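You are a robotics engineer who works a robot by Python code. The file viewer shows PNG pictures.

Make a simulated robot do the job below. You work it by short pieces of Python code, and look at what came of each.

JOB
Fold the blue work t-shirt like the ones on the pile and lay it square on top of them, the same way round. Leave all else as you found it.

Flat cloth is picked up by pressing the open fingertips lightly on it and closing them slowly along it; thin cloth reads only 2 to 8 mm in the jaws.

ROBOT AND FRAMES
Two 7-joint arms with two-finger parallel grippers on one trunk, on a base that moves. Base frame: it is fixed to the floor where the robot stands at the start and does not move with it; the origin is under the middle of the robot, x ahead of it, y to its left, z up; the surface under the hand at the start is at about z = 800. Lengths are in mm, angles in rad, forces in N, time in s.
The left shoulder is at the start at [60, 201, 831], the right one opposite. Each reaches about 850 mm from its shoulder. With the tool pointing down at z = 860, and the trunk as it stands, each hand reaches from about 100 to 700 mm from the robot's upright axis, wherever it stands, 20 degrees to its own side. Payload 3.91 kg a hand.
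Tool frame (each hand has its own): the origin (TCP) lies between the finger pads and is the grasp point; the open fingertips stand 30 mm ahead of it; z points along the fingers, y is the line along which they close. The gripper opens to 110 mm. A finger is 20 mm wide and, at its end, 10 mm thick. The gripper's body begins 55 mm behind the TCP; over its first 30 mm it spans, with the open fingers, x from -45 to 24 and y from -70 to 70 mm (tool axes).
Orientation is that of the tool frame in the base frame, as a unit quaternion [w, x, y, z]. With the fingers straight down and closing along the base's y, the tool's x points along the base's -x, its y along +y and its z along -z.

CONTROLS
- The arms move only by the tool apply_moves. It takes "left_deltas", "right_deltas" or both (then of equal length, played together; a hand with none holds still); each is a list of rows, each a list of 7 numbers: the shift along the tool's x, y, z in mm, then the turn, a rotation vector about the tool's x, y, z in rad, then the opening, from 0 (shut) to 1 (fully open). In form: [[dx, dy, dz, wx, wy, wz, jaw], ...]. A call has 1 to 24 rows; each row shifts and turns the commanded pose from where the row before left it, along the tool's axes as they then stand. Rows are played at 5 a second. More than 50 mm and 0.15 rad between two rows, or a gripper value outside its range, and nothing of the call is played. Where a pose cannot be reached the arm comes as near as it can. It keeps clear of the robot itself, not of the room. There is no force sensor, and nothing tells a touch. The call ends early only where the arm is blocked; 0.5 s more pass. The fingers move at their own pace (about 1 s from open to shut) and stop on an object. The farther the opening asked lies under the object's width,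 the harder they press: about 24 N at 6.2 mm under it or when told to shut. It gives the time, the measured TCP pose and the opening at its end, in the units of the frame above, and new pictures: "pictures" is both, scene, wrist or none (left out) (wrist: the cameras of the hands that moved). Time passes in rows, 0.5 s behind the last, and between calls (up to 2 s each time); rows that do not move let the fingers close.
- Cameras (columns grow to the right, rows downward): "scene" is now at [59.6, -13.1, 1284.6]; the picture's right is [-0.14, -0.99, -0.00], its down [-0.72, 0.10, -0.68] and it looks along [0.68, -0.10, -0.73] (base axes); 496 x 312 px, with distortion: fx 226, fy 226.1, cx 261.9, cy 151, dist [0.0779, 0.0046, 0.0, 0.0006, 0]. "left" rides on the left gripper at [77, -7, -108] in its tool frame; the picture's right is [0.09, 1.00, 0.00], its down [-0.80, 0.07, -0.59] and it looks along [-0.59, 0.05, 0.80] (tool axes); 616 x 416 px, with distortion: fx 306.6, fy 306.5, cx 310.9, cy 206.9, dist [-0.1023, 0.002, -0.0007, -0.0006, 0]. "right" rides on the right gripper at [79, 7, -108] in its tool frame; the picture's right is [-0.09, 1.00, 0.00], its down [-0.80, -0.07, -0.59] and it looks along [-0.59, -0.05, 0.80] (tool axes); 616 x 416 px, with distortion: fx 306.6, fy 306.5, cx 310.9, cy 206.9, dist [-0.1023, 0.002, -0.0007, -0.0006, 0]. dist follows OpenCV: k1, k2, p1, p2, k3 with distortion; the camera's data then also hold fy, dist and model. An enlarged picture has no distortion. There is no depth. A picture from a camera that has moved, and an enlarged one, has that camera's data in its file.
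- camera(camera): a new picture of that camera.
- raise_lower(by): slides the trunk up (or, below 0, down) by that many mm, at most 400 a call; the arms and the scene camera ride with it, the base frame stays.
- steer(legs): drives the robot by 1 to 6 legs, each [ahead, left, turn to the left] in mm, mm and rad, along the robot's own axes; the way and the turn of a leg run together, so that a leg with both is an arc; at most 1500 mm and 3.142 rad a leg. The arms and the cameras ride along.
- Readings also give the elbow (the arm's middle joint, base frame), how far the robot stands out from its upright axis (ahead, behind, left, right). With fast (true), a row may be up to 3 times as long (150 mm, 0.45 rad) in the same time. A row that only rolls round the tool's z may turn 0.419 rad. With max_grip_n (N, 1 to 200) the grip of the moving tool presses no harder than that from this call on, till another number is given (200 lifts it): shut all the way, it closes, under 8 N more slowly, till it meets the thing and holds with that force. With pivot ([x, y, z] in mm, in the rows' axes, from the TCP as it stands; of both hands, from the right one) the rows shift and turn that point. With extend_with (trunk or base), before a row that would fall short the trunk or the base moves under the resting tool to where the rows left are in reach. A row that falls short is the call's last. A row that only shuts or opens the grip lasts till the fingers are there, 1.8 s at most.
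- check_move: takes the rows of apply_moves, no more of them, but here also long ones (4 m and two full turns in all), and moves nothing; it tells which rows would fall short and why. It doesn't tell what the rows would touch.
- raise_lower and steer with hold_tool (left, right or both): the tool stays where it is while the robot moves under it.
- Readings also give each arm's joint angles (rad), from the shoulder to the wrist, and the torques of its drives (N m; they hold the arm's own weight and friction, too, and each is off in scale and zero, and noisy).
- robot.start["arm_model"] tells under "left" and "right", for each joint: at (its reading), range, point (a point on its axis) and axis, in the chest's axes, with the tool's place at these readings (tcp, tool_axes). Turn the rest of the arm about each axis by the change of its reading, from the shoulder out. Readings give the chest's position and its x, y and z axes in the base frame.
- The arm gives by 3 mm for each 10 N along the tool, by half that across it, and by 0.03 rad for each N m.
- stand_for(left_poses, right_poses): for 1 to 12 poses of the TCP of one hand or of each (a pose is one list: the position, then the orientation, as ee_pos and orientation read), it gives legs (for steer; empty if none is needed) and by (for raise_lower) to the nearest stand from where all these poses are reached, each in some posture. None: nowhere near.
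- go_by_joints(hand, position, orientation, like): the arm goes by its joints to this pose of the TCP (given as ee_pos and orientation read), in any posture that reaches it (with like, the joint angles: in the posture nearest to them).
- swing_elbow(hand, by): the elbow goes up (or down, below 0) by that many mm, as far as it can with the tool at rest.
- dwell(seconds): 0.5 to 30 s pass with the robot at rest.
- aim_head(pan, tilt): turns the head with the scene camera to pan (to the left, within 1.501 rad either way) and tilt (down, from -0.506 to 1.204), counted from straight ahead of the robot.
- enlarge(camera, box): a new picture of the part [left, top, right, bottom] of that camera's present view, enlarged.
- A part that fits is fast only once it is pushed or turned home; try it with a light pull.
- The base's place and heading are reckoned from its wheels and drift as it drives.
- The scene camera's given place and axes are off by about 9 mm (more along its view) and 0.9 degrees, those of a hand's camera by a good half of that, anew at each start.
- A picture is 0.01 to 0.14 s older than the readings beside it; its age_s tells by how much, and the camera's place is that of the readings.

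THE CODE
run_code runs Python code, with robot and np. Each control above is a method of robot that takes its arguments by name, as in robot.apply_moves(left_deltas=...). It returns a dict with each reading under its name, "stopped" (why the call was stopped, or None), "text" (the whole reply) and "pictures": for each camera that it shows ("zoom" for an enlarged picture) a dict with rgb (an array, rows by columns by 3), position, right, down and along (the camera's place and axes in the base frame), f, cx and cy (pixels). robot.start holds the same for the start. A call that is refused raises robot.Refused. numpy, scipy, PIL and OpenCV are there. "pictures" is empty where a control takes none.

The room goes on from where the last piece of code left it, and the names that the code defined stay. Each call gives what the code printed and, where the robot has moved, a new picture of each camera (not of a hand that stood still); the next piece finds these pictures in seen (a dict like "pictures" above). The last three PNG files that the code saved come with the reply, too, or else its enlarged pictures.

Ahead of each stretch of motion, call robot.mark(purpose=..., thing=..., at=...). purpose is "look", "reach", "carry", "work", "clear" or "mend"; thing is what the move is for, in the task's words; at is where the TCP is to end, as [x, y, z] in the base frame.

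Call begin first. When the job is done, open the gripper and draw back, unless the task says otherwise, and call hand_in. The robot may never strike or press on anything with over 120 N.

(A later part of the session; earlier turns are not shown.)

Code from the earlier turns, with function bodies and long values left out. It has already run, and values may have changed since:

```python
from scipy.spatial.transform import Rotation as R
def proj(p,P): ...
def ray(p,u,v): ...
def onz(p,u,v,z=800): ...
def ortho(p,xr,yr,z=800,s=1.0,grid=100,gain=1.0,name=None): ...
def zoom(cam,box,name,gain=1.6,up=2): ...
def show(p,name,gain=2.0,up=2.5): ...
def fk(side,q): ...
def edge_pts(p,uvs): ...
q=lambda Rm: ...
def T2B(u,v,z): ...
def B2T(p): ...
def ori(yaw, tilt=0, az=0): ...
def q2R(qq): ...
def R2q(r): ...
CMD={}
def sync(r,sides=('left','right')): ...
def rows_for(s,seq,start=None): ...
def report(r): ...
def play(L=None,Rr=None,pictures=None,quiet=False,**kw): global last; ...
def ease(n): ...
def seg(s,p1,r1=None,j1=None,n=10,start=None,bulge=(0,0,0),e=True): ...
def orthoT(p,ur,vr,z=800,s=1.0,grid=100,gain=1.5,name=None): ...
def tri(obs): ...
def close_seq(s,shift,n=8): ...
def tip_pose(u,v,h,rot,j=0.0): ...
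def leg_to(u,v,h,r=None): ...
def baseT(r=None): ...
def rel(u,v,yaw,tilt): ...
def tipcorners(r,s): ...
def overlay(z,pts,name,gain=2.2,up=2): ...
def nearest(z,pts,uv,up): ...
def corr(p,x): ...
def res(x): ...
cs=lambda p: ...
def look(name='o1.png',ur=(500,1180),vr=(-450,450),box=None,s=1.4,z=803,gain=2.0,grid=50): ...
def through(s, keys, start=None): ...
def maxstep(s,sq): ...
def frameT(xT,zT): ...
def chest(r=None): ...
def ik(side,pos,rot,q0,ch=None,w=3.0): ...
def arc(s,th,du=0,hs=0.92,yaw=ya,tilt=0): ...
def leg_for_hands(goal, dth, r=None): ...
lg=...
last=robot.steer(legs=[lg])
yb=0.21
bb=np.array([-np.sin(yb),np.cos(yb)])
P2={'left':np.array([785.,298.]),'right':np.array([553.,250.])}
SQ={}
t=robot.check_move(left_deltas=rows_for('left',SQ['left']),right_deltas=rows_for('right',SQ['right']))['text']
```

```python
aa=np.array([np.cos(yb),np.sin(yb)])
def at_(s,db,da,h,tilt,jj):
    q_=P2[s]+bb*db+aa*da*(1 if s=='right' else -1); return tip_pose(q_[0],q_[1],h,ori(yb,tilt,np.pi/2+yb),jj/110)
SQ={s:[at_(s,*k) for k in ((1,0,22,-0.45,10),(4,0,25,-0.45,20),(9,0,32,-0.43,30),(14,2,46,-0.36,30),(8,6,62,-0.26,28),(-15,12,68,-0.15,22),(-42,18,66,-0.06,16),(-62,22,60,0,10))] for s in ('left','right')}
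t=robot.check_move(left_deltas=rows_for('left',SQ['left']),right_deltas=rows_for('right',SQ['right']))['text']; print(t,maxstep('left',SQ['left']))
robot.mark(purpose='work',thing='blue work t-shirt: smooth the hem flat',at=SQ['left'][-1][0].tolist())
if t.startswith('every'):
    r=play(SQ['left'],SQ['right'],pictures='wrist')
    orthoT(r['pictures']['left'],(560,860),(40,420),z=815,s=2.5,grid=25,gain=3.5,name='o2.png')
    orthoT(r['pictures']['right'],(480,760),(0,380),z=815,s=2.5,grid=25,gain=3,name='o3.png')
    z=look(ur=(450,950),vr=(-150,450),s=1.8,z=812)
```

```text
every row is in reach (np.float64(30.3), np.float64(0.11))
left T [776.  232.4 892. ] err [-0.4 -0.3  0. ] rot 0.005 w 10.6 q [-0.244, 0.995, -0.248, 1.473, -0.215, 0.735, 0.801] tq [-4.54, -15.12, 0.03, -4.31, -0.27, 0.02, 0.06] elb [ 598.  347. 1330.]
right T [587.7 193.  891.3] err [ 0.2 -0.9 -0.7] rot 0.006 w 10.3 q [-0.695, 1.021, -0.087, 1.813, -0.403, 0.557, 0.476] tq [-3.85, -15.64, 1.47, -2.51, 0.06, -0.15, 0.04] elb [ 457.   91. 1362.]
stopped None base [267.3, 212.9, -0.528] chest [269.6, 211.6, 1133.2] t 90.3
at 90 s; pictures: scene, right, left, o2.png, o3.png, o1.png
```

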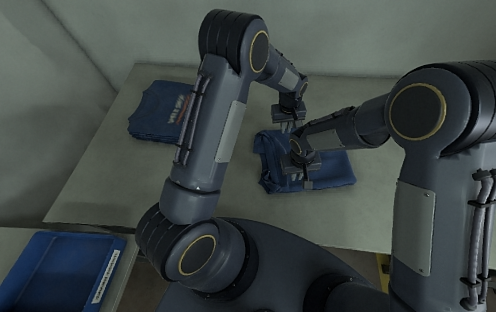

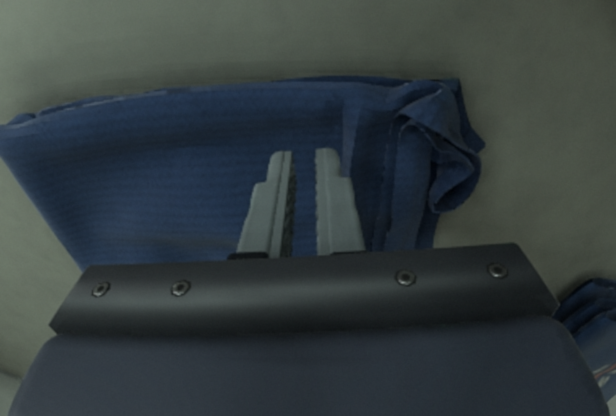

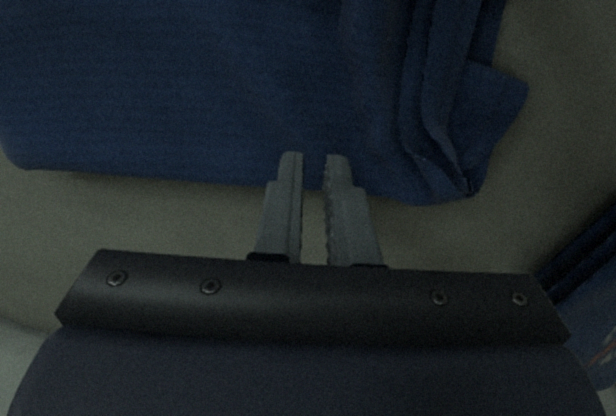

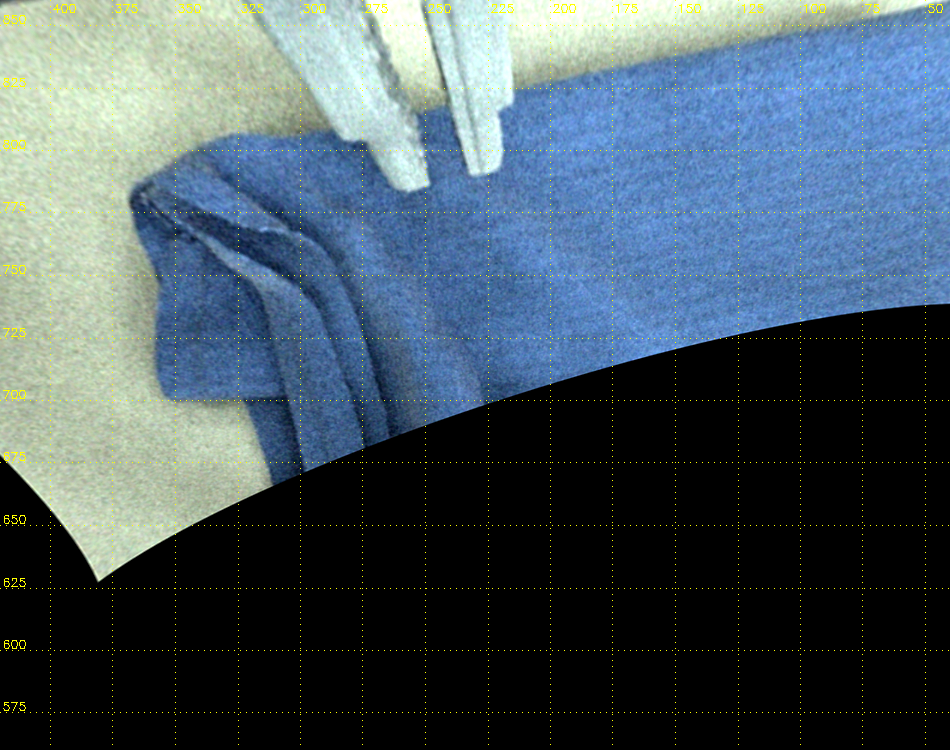

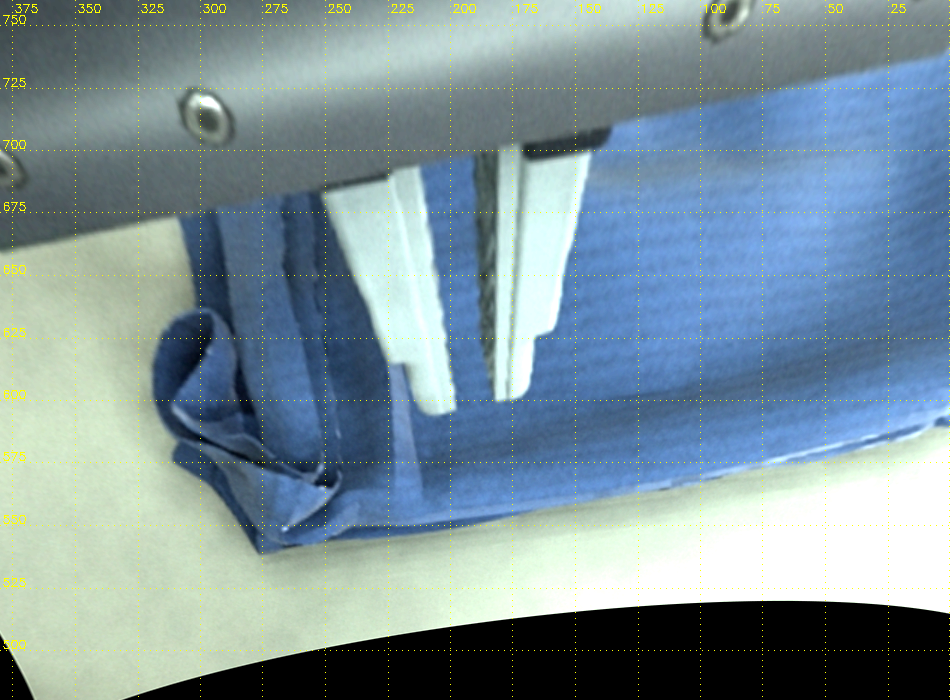

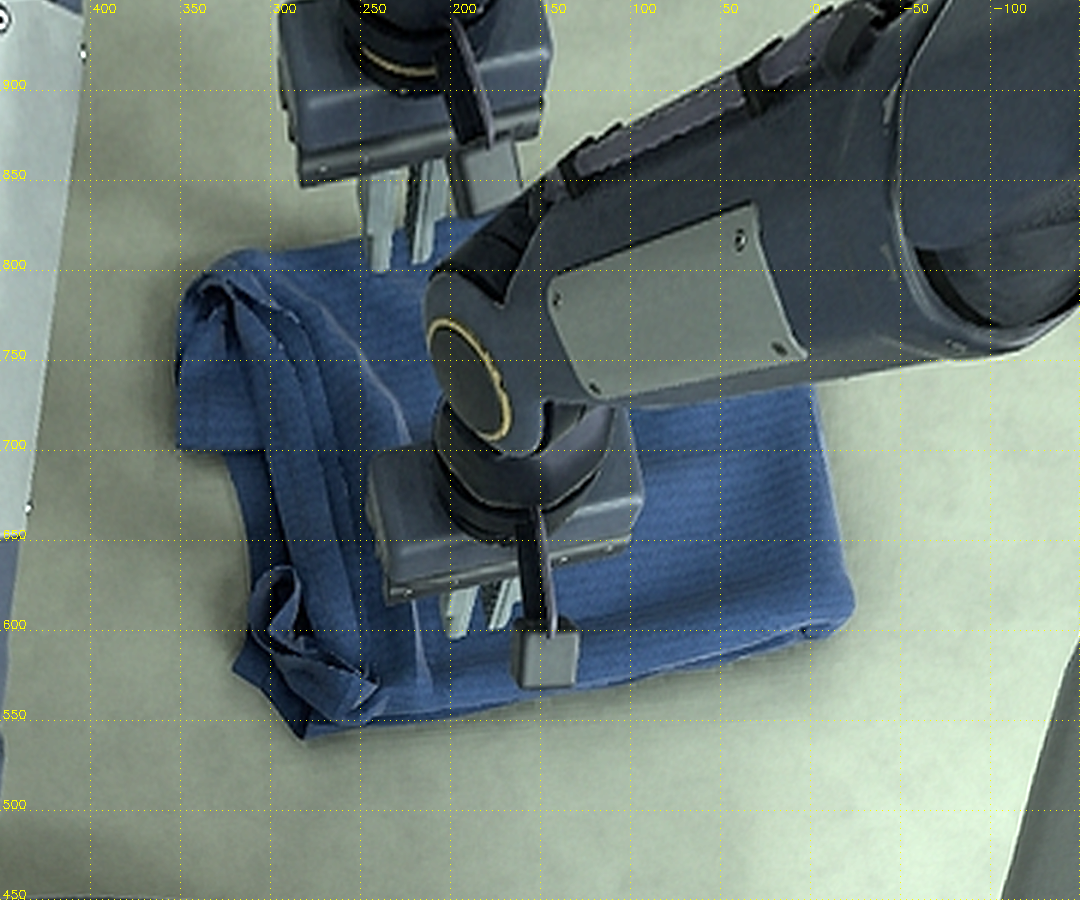

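```python
Q={'left':np.array([763.,256.]),'right':np.array([584.,217.])}
def tp(q_,h,jj,yaw=yb): return tip_pose(q_[0],q_[1],h,ori(yaw),jj/110)
SQ={s:through(s,[(3,tp(Q[s],28,10)),(6,tp(Q[s],10,10))]) for s in Q}
t=robot.check_move(left_deltas=rows_for('left',SQ['left']),right_deltas=rows_for('right',SQ['right']))['text']; print(t)
if t.startswith('every'): r=play(SQ['left'],SQ['right'])
```

```text
every row is in reach
left T [763.2 255.7 842. ] err [ 0.2 -0.3 -0. ] rot 0.005 w 10.6 q [-0.188, 1.059, -0.26, 1.539, -0.225, 0.586, 0.78] tq [-4.42, -13.79, 0.47, -3.17, -0.19, 0.03, 0.01] elb [ 614.  349. 1308.]
right T [584.5 215.8 841.9] err [ 0.5 -1.2 -0.1] rot 0.005 w 10.3 q [-0.731, 1.175, -0.106, 1.761, -0.401, 0.463, 0.531] tq [-4.01, -16.26, 1.08, -2.25, 0.0, -0.09, 0.03] elb [ 479.  123. 1327.]
stopped None base [267.3, 212.9, -0.528] chest [269.3, 212.0, 1133.3] t 92.0
at 92 s; pictures: scene, right, left
```

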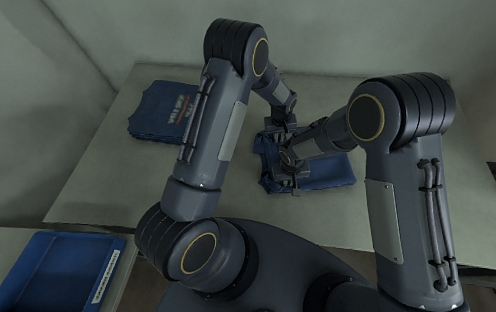

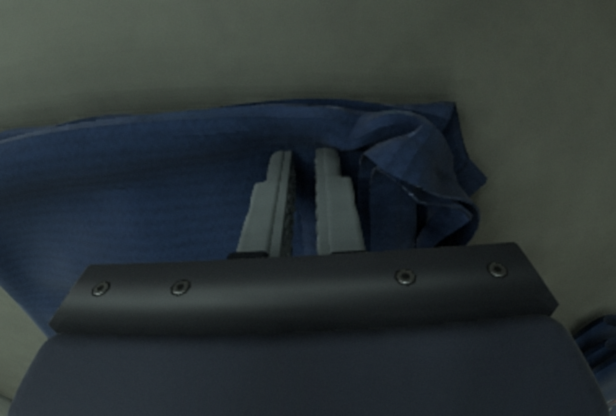

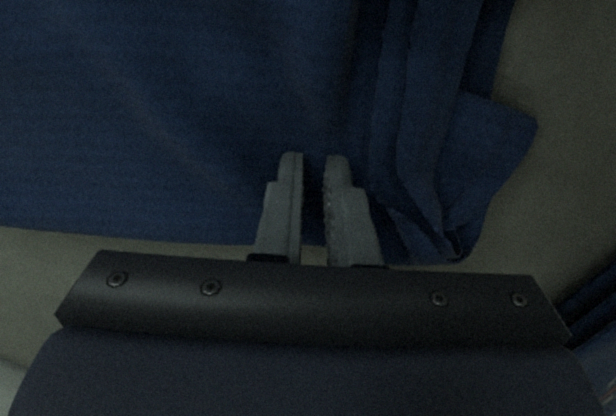

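```python
SQ={s:[tp(Q[s],7,10)]+[tp(Q[s]+bb*(w-10)/2,7,w) for w in np.linspace(18,110,12)]+[tp(Q[s]+bb*50,7,110)] for s in Q}
t=robot.check_move(left_deltas=rows_for('left',SQ['left']),right_deltas=rows_for('right',SQ['right']))['text']; print(t)
if t.startswith('every'):
    r=play(SQ['left'],SQ['right'],pictures='wrist')
    orthoT(r['pictures']['left'],(600,860),(140,440),z=812,s=3,grid=25,gain=3.5,name='o2.png')
    orthoT(r['pictures']['right'],(480,720),(100,400),z=812,s=3,grid=25,gain=3,name='o3.png')
    z=look(ur=(450,950),vr=(-150,450),s=1.8,z=812)
```

```text
every row is in reach
left T [752.7 304.7 839.4] err [ 0.2 -0.2  0.4] rot 0.009 w 109.8 q [-0.105, 0.991, -0.267, 1.653, -0.246, 0.506, 0.703] tq [-4.03, -13.37, -0.49, -2.65, -0.27, 0.52, 0.01] elb [ 616.  381. 1317.]
right T [574.1 264.8 839.1] err [ 0.6 -1.1  0.1] rot 0.01 w 109.8 q [-0.838, 1.23, -0.086, 1.702, -0.36, 0.496, 0.614] tq [-4.07, -15.94, 1.77, -2.63, 0.17, -0.29, 0.05] elb [ 471.  160. 1321.]
stopped None base [267.3, 212.9, -0.528] chest [269.2, 212.2, 1133.2] t 95.0
at 95 s; pictures: scene, right, left, o2.png, o3.png, o1.png
```

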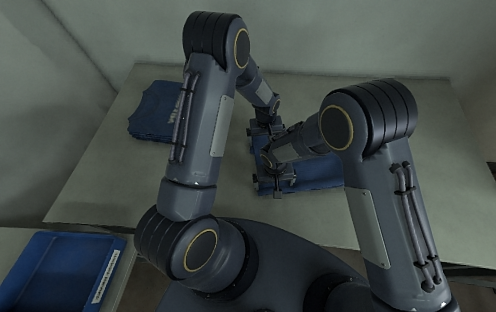

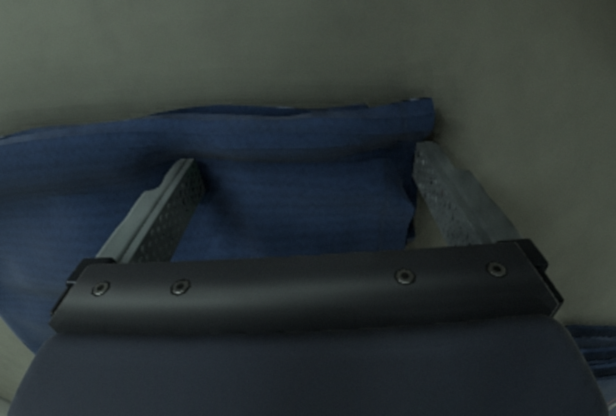

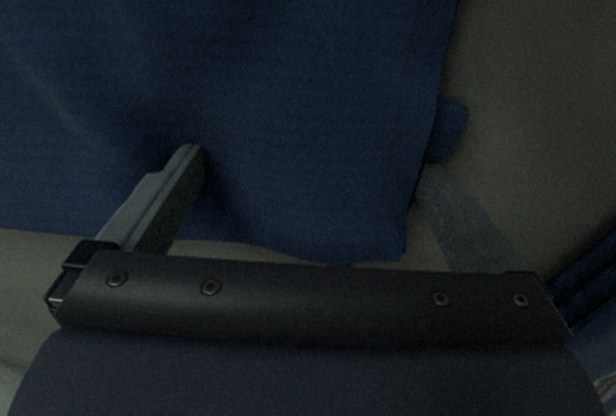

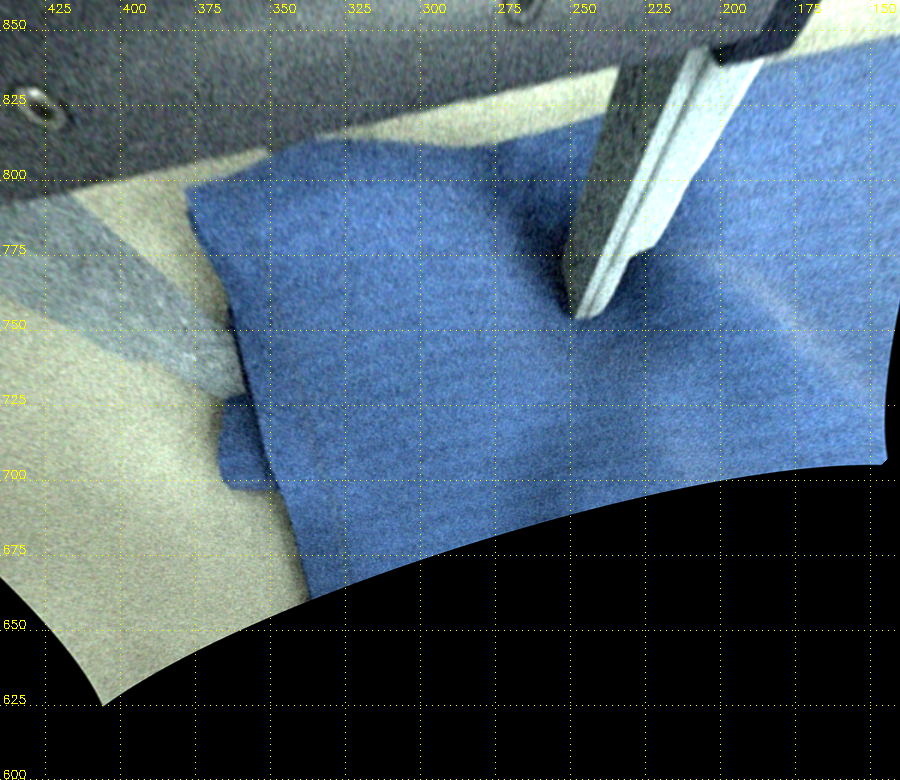

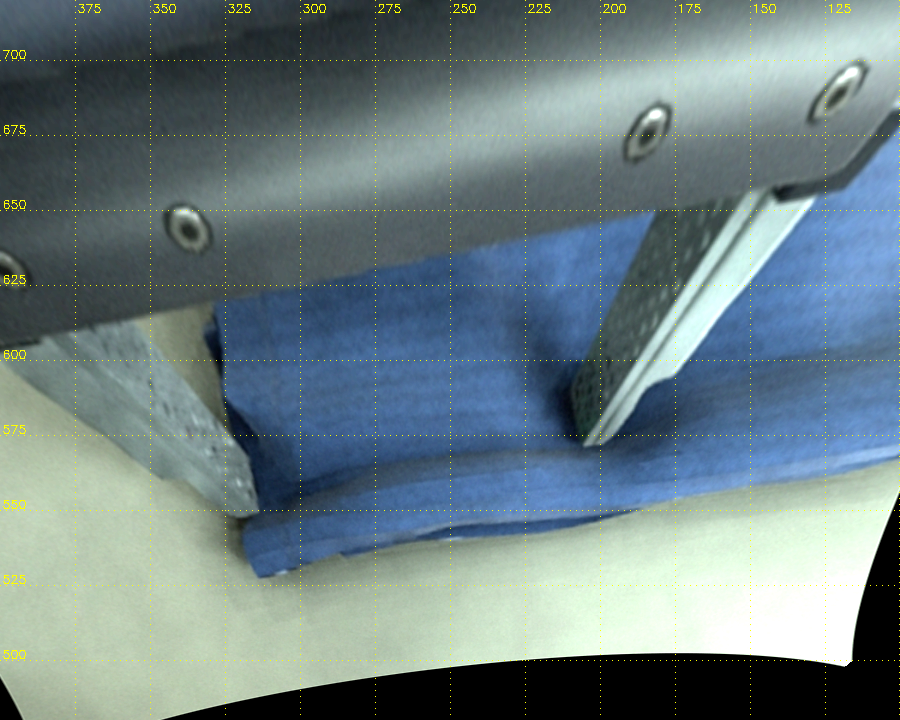

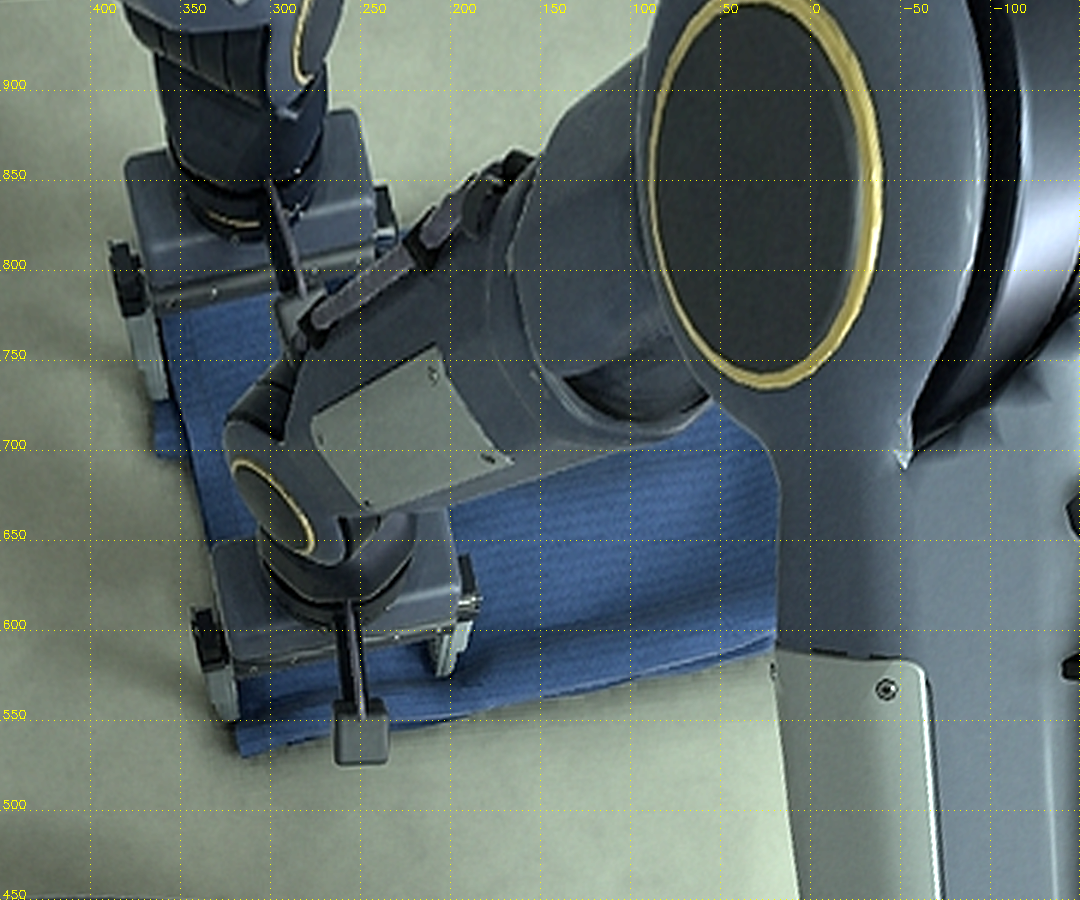

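```python
def rot2(a): return np.array([[np.cos(a),-np.sin(a)],[np.sin(a),np.cos(a)]])
M0=np.array([675.5,226.5]); C0={s:B2T(CMD[s][0])[:2] for s in Q}; b0=np.array([-0.226,0.974])
SQ={s:[tp(C0[s],4.5,110)]*2 for s in Q}
ts=np.concatenate([[0],ease(16)]); M=M0.copy()
for t0,t1 in zip(ts[:-1],ts[1:]):
    a0,a1=1.02*t0,1.02*t1
    M=M+105*(rot2(a1)@b0-rot2(a0)@b0)+25*(t1-t0)*rot2(a1)@b0
    for s in Q: SQ[s].append(tp(M+rot2(a1)@(C0[s]-M0),4.5,110,yb+a1))
print(M)
t=robot.check_move(left_deltas=rows_for('left',SQ['left']),right_deltas=rows_for('right',SQ['right']))['text']; print(t,maxstep('left',SQ['left']))
robot.mark(purpose='carry',thing='folded blue work t-shirt: slide its open end to the table edge',at=SQ['left'][-1][0].tolist())
if t.startswith('every'):
    r=play(SQ['left'],SQ['right'],pictures='wrist')
    z=look(ur=(400,950),vr=(-150,450),s=1.8,z=812)
```

```text
[582.97693288 174.68668039]
every row is in reach (np.float64(16.1), np.float64(0.079))
left T [557.  281.5 838.1] err [0.5 0.1 1.6] rot 0.013 w 109.8 q [-0.552, 1.002, -0.412, 2.26, 0.347, 0.016, 1.504] tq [-2.54, -8.49, -0.13, 0.56, -0.1, 0.99, 0.05] elb [ 543.  285. 1356.]
right T [496.3 107.6 838.2] err [ 0.2 -0.9  1.7] rot 0.01 w 109.4 q [-0.592, 1.031, -0.218, 2.183, -0.977, 0.152, -0.11] tq [-2.81, -11.29, 0.25, -0.23, 0.08, 0.28, 0.07] elb [ 469.   65. 1352.]
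stopped None base [267.3, 212.9, -0.528] chest [268.5, 211.9, 1133.2] t 99.1
at 99 s; pictures: scene, right, left, o1.png
```

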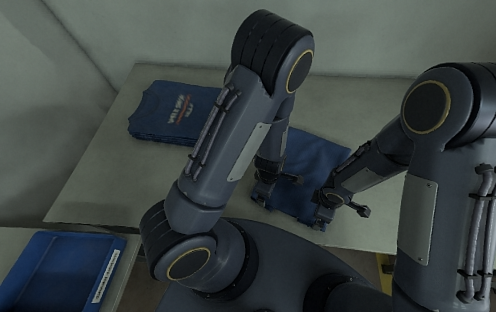

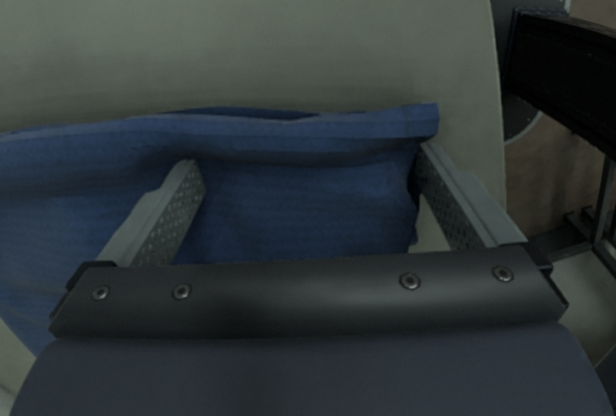

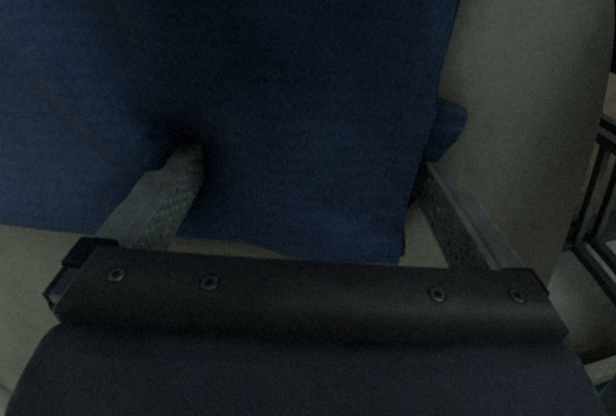

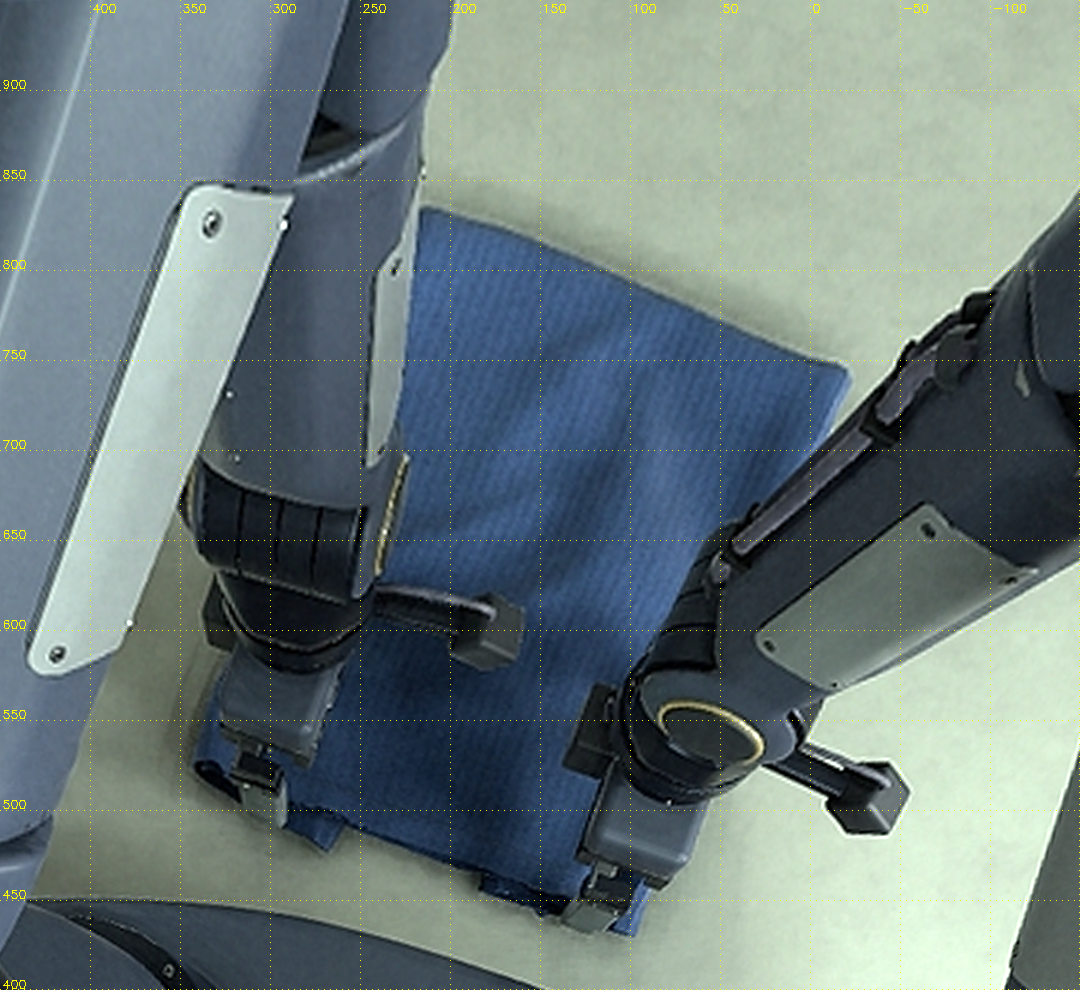

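```python
print([B2T(onz(seen['right'],*uv)).round(1).tolist() for uv in [(493,20),(502,120),(506,220)]],[B2T(onz(seen['left'],*uv)).round(1).tolist() for uv in [(612,60),(600,140),(572,230)]])
print([B2T(onz(cs(seen['scene']),*uv)).round(1).tolist() for uv in [(45,221),(135,227),(350,249),(390,252)]])
print('hem',B2T(onz(seen['right'],439,135,810)).round(1),B2T(onz(seen['right'],413,232,810)).round(1),B2T(onz(seen['left'],460,2,810)).round(1),B2T(onz(seen['left'],403,258,810)).round(1))
```

```text
[[395.5, 74.3, 800.0], [397.0, 123.1, 800.0], [399.0, 193.8, 800.0]] [[395.0, 258.8, 800.0], [392.8, 304.8, 800.0], [394.1, 373.6, 800.0]]
[[412.4, 981.3, 800.0], [405.8, 701.9, 800.0], [390.2, 22.4, 800.0], [394.1, -92.8, 800.0]]
hem [431.8 113.  810. ] [457.5 168.7 810. ] [480.5 221.1 810. ] [515.  357.9 810. ]
at 99 s; pictures: none, as the robot has not moved
```

```python
lg=leg_for_hands((411,145),0.325); print(lg)
robot.mark(purpose='carry',thing='folded blue work t-shirt: slide its open end to the table edge',at=T2B(411,237,838).tolist())
keepz={s:CMD[s][0][2] for s in CMD}
last=robot.steer(legs=[lg]); sync(last); report(last); print(baseT())
z=look(ur=(280,780),vr=(-100,400),s=2,z=810)
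```

```text
base goal [ 96. 112.] 0.0040000000000000036
[-96.43049950672552, -169.77574442210522, 0.32500000000000007]
left T [411.1 245.5 837.9] err [0. 0. 0.] rot 0.0 w 109.8 q [-0.55, 1.002, -0.408, 2.258, 0.346, 0.017, 1.503] tq [-2.99, -8.62, -1.19, 0.44, 0.07, 0.53, 0.19] elb [ 397.  246. 1356.]
right T [412.8  61.3 837.9] err [0. 0. 0.] rot 0.0 w 109.4 q [-0.592, 1.033, -0.22, 2.182, -0.976, 0.155, -0.108] tq [-4.06, -12.54, 0.77, -0.17, -0.07, -0.46, 0.04] elb [ 401.   13. 1352.]
stopped None base [116.8, 88.0, -0.183] chest [120.8, 92.5, 1133.3] t 101.1
(array([ 96.2, 110.1]), 0.024)
at 101 s; pictures: scene, right, left, o1.png
```

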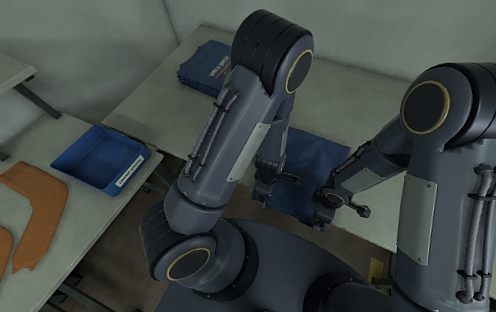

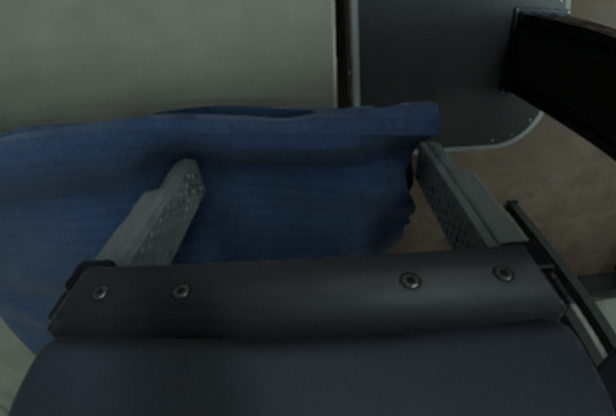

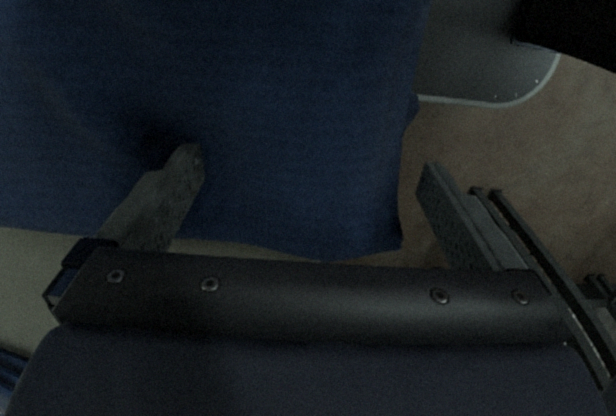

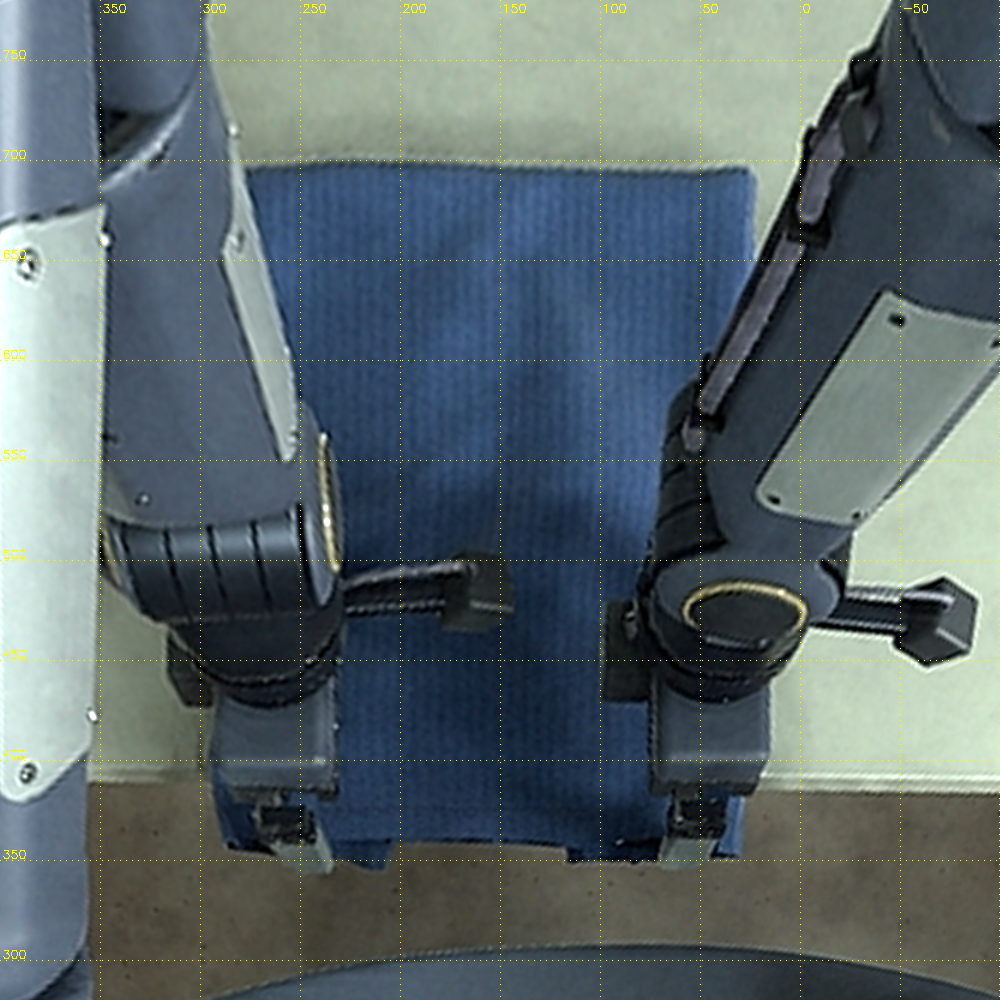

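```python
zs=cs(robot.enlarge(camera='scene',box=[245,180,345,243])['pictures']['zoom'])
overlay(zs,np.zeros((0,3)),'z1.png',2.6,2.2)
zl2=zoom('left',[330,0,480,290],'z2.png',4,1.8); zr2=zoom('right',[300,70,480,270],'z3.png',3,1.8)
print([B2T(onz(seen['right'],*uv)).round(1).tolist() for uv in [(334,10),(336,95)]],B2T(onz(seen['right'],439,104,805)).round(1))
```

```text
[[397.4, -9.8, 800.0], [398.2, 25.9, 800.0]] [350.6  31.6 805. ]
at 102 s; pictures: z1.png, z2.png, z3.png
```

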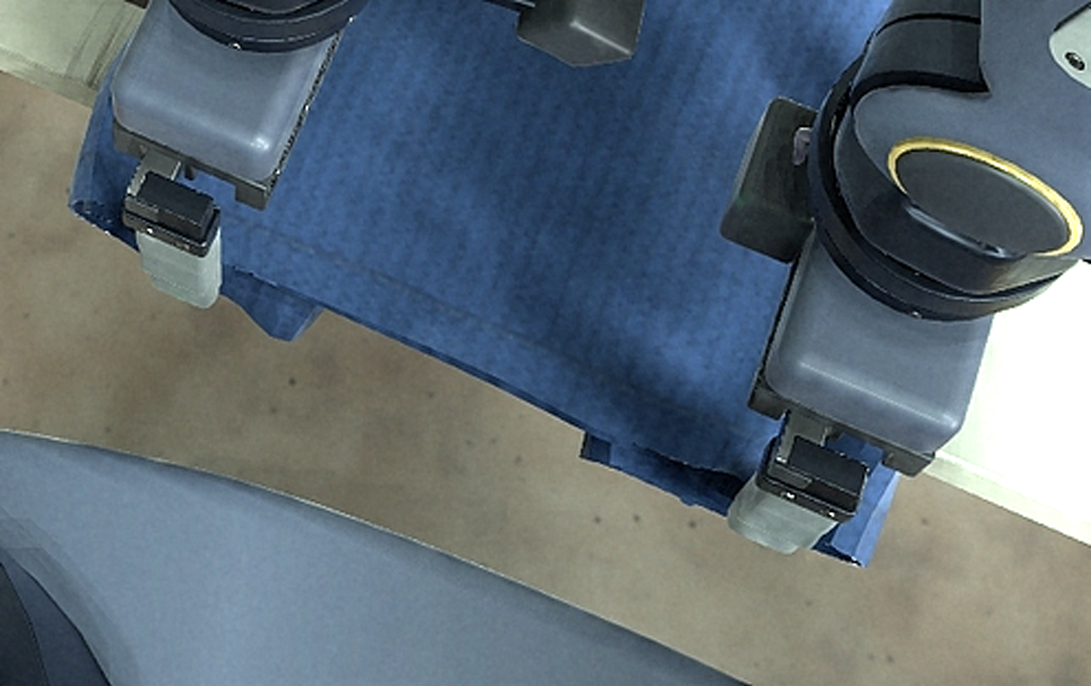

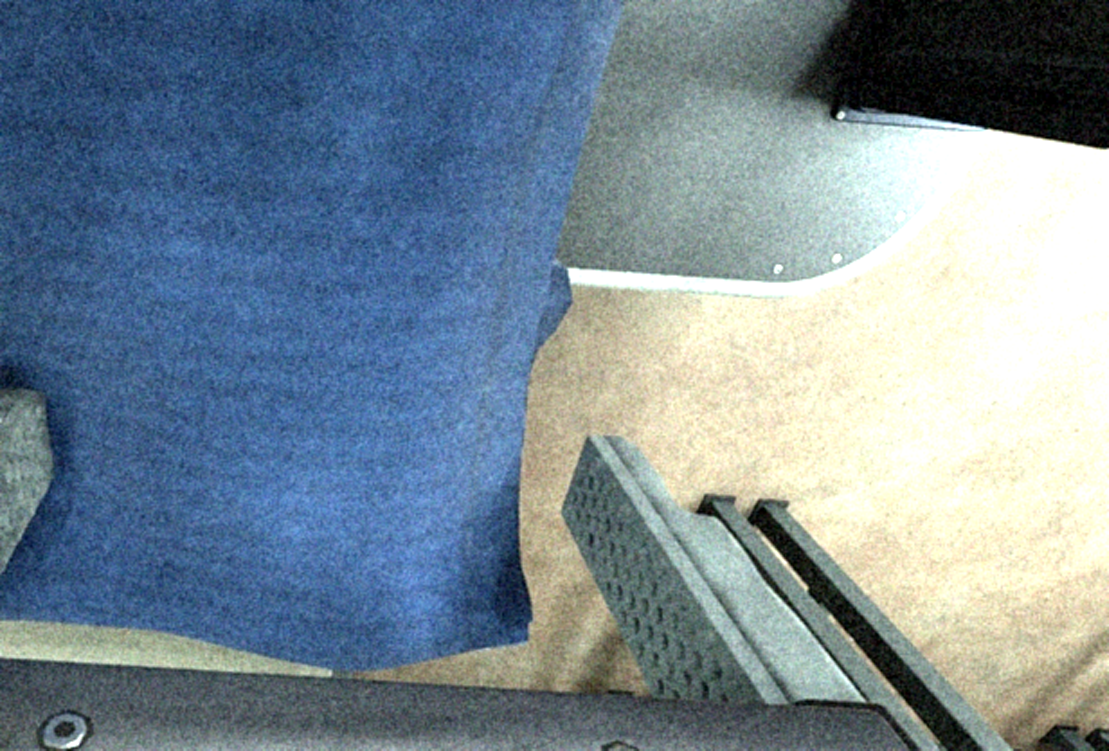

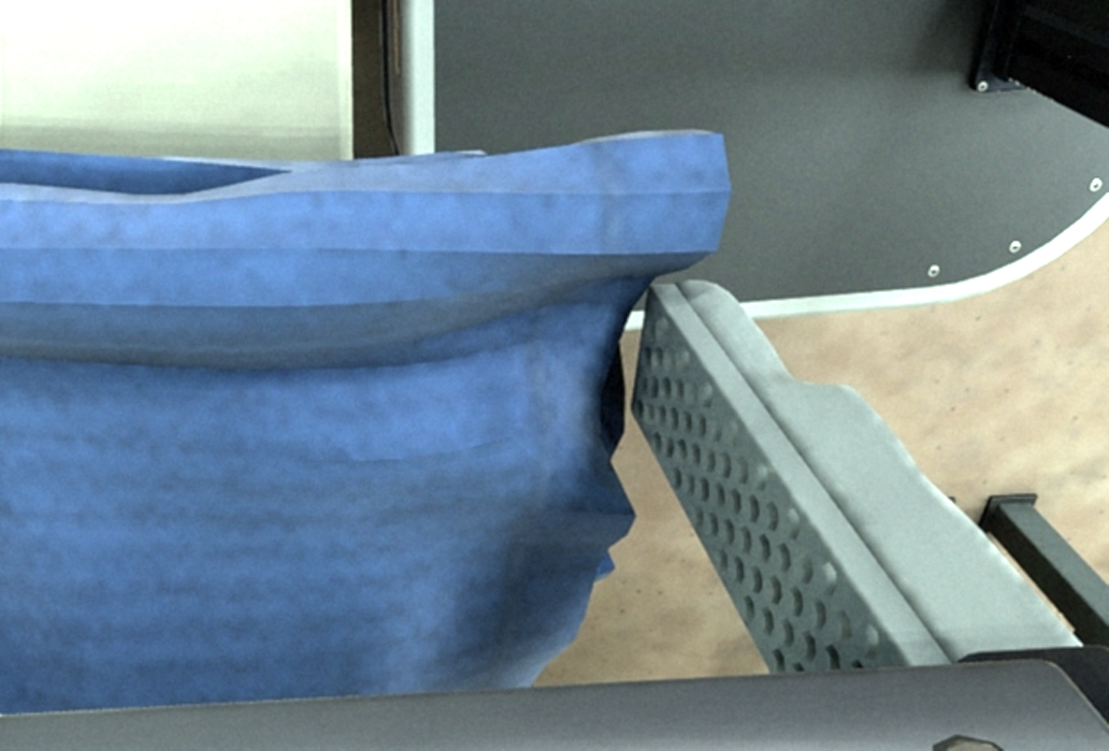

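```python
def hor(pitch,yaw=0.0):
    # fingers along +u (turned by yaw), pitched down; camera on the right-hand side
    return R.from_rotvec([0,0,yaw])*ori(np.pi/2,np.pi/2-pitch,0)
(bu,bv),bh=baseT()
def rel_pose(pose,base):
    # pose as seen from a planned base (u,v,h), put at the present base
    p,r_=pose[0],pose[1]; (cu,cv),ch=baseT(); t=B2T(p); d=rot2(ch-base[2])@(t[:2]-np.array(base[:2]))
    return (T2B(cu+d[0],cv+d[1],t[2]),R.from_rotvec([0,0,ch-base[2]])*r_,pose[2])
for ub in (-100,-160,-220):
  for pitch in (0.1,0.3):
    SQ={}
    for s,v in (('left',245),('right',62)):
        up=(CMD[s][0]+[0,0,70],CMD[s][1],1.0)
        pre=rel_pose((T2B(300,v,805),hor(pitch),0.8),(ub,153,0)); g=rel_pose((T2B(363,v,805),hor(pitch),0.8),(ub,153,0))
        SQ[s]=through(s,[(3,up),(18,pre),(22,g)])
    t=robot.check_move(left_deltas=rows_for('left',SQ['left']),right_deltas=rows_for('right',SQ['right']))['text']; print(ub,pitch,t[:420])
print(B2T(hor(0.1).apply([0,0,1])).round(2),B2T(hor(0.1).apply([0,1,0])).round(2),B2T(hor(0.1).apply([1,0,0])).round(2))
```

```text
-100 0.1 left hand would fall short: row 9, 12, 13, 14, 15, 16, 17, 18 (row 9: the arm would meet the other arm; short by 6.0 mm and 0.052 rad; another posture of the arm reaches the last pose; with extend_with the robot looks for a place from which the rows are in reach)
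right hand would fall short: row 11, 12, 13, 14, 15, 16, 17, 18 (row 11: the arm would meet the robot's body; short by 6.0 mm and 0.052 rad; another posture
-100 0.3 left hand would fall short: row 10, 13, 14, 15, 16, 17, 18 (row 10: the arm would meet the other arm; short by 7.0 mm and 0.052 rad; another posture of the arm reaches the last pose; with extend_with the robot looks for a place from which the rows are in reach)
right hand would fall short: row 12, 13, 14, 15, 16, 17, 18, 19 (row 12: the arm would meet the other arm; short by 12.0 mm and 0.087 rad; another posture of 
-160 0.1 left hand would fall short: row 9, 11, 14, 15, 16, 17, 18 (row 9: the arm would meet the other arm; short by 8.0 mm and 0.052 rad; another posture of the arm reaches the last pose; with extend_with the robot looks for a place from which the rows are in reach)
right hand would fall short: row 12, 13, 14, 15, 16, 17, 18 (row 12: the arm would meet the robot's body; short by 3.0 mm and 0.017 rad; another posture of the 
-160 0.3 left hand would fall short: row 10, 12, 15 (row 10: the arm would meet the other arm; short by 8.0 mm and 0.052 rad; another posture of the arm reaches the last pose; with extend_with the robot looks for a place from which the rows are in reach)
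-220 0.1 left hand would fall short: row 10, 12 (row 10: the arm would meet the other arm; short by 11.0 mm and 0.052 rad; another posture of the arm reaches the last pose; with extend_with the robot looks for a place from which the rows are in reach)
-220 0.3 left hand would fall short: row 11, 12 (row 11: the arm would meet the other arm; short by 11.0 mm and 0.052 rad; another posture of the arm reaches the last pose; with extend_with the robot looks for a place from which the rows are in reach)
[ 1.  -0.  -0.1] [-0.1 -0.  -1. ] [-0. -1.  0.]
at 102 s; pictures: scene
```

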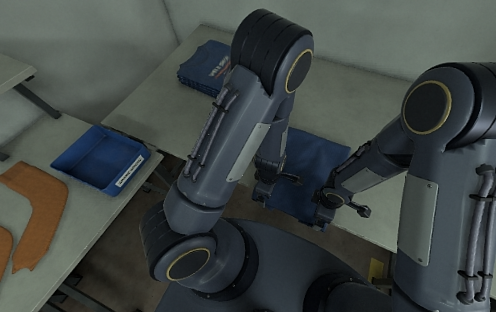

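```python
def test(SQ):
    return robot.check_move(left_deltas=rows_for('left',SQ['left']),right_deltas=rows_for('right',SQ['right']))['text']
for ub in (-200,-260):
  for pitch in (0.1,0.25):
   for spread in (20,60):
    SQ={}
    for s,v,sg in (('left',250,1),('right',57,-1)):
        up=(CMD[s][0]+[0,0,70],CMD[s][1],1.0)
        mid=rel_pose((T2B(240,v+sg*spread,880),hor(0.9),0.9),(ub,153,0))
        pre=rel_pose((T2B(300,v+sg*5,805),hor(pitch),0.8),(ub,153,0)); g=rel_pose((T2B(363,v,805),hor(pitch),0.8),(ub,153,0))
        SQ[s]=through(s,[(3,up),(11,mid),(19,pre),(23,g)])
    print(ub,pitch,spread,maxstep('left',SQ['left']),[l[:130] for l in test(SQ).split('\n')])
```

```text
-200 0.1 20 (np.float64(31.8), np.float64(0.1)) ['left hand would fall short: row 16 (row 16: the arm would meet the other arm; short by 8.0 mm and 0.052 rad; another posture of th']
-200 0.1 60 (np.float64(31.8), np.float64(0.1)) ['every row is in reach']
-200 0.25 20 (np.float64(31.8), np.float64(0.082)) ['every row is in reach']
-200 0.25 60 (np.float64(31.8), np.float64(0.082)) ['every row is in reach']
-260 0.1 20 (np.float64(31.8), np.float64(0.1)) ['every row is in reach']
-260 0.1 60 (np.float64(32.4), np.float64(0.1)) ['every row is in reach']
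-260 0.25 20 (np.float64(31.8), np.float64(0.082)) ['every row is in reach']
-260 0.25 60 (np.float64(32.4), np.float64(0.082)) ['every row is in reach']
at 102 s; pictures: scene
```

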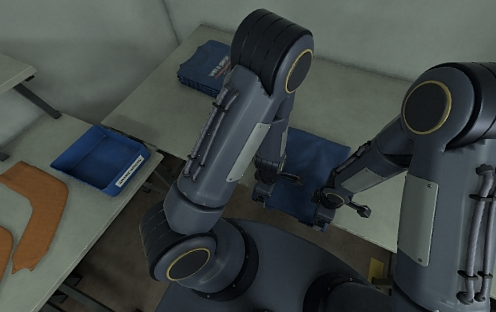

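```python
robot.mark(purpose='reach',thing='folded blue work t-shirt: overhanging open end',at=T2B(300,253,805).tolist())
SQ={s:[(CMD[s][0]+T2B(du,0,dz),CMD[s][1],1.0) for du,dz in ((0,6),(-2,16),(-6,34),(-8,55))] for s in CMD}
r=play(SQ['left'],SQ['right'],quiet=True)
lg=leg_to(-230,153,0.0); print(lg)
last=robot.steer(legs=[lg]); sync(last); print(last['stopped'],baseT())
SQ={}
for s,v,sg in (('left',250,1),('right',57,-1)):
    SQ[s]=through(s,[(7,(T2B(210,v+sg*28,868),hor(0.85),0.95)),(14,(T2B(290,v+sg*5,803),hor(0.15),0.85))])
t=test(SQ); print(t,maxstep('left',SQ['left']))
if t.startswith('every') and not last['stopped']:
    r=play(SQ['left'],SQ['right'])
    last=robot.aim_head(pan=0.0,tilt=0.85)
    z=look(ur=(250,780),vr=(-100,400),s=2,z=805)
```

```text
[-325.6708363794005, 46.68780742104952, -0.023999999999999994]
None (array([-219.3,  157.6]), -0.005)
every row is in reach (np.float64(20.2), np.float64(0.101))
left T [289.5 254.7 803. ] err [-0.5 -0.3  0. ] rot 0.004 w 93.9 q [0.152, 1.625, 0.099, 1.82, -0.082, -1.726, 1.094] tq [-4.19, -13.27, 1.76, 1.24, -0.79, -1.45, 0.09] elb [ 174.  396. 1099.]
right T [289.8  51.9 803.8] err [-0.2 -0.1  0.8] rot 0.004 w 93.9 q [-0.984, 2.058, -0.773, 1.819, 0.833, -1.192, -0.86] tq [-3.4, -14.85, -4.92, 2.48, 0.66, -1.09, 0.06] elb [   5.  241. 1070.]
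stopped None base [-182.1, 199.3, -0.212] chest [-182.2, 198.5, 1133.0] t 113.3
at 115 s; pictures: scene, right, left, o1.png
```

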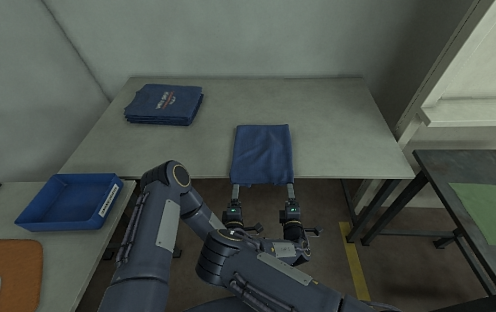

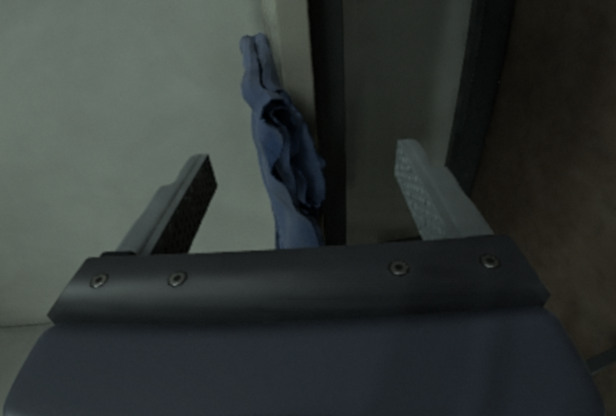

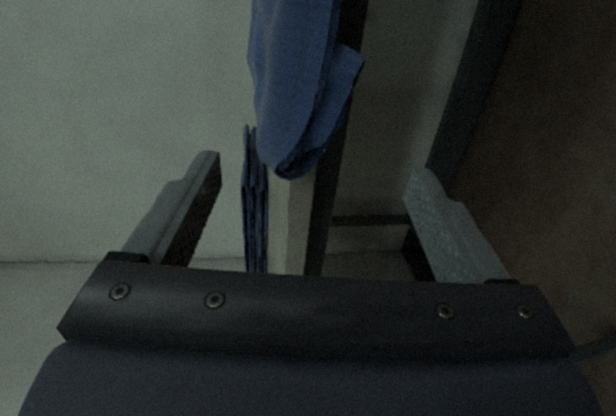

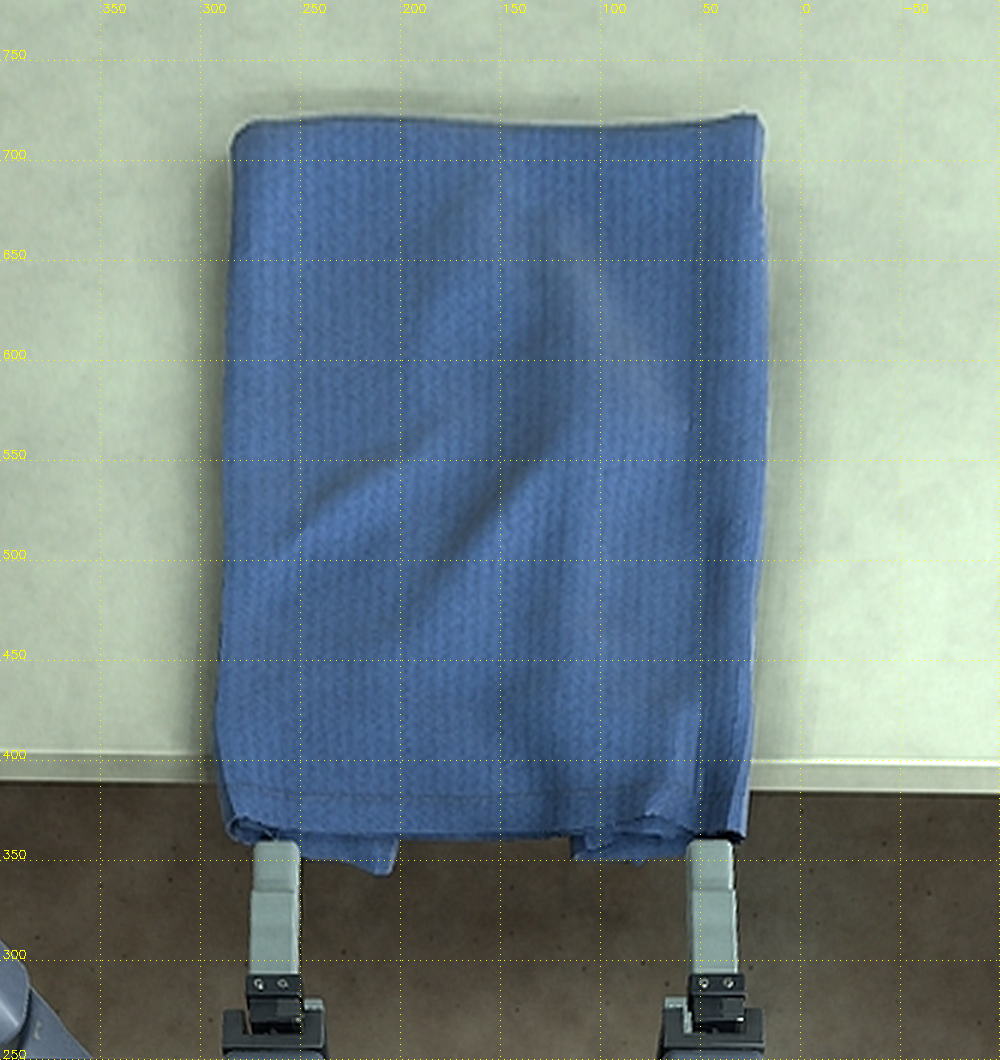

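```python
def onu(p,x,y,u):
    d=B2T(ray(p,x,y)); o=B2T(p['position']); return (o+d*(u-o[0])/d[0]).round(1)
pl,pr=seen['left'],seen['right']
print('left: tab',onu(pl,362,60,368),'corner',onu(pl,290,178,365),onu(pl,318,155,378),'edge top',onu(pl,268,230,405),onu(pl,280,230,405),'edge low',onu(pl,307,230,405))
print('right:',onu(pr,325,165,365),onu(pr,262,115,362),onu(pr,292,100,362),'edge',onu(pr,277,20,405),onu(pr,309,20,405))
print([B2T(onz(cs(seen['scene']),*uv)).round(1).tolist() for uv in [(140,176.5),(220,177),(300,177),(400,177)]])
zl2=zoom('left',[200,0,420,280],'z2.png',4,1.6); zr2=zoom('right',[190,10,420,260],'z3.png',3,1.6)
zs=cs(robot.enlarge(camera='scene',box=[220,160,303,212])['pictures']['zoom'])
overlay(zs,np.vstack([tipcorners(last,'left'),tipcorners(last,'right'),[T2B(405,v,800) for v in (-10,0,10,310,320)]]),'z1.png',2.4,2.2);
```

```text
left: tab [368.  206.4 767.2] corner [365.  284.8 805.1] [378.  273.7 784.4] edge top [405.  366.6 817.9] [405.  367.  806.6] edge low [405.  368.1 780.6]
right: [365.   77.8 783.6] [362.   35.6 820.1] [362.   29.1 801. ] edge [405.  -11.7 801.6] [405.   -9.5 780.8]
[[408.6, 663.2, 800.0], [399.1, 332.8, 800.0], [394.5, -2.5, 800.0], [392.4, -404.5, 800.0]]
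at 115 s; pictures: z2.png, z3.png, z1.png
```

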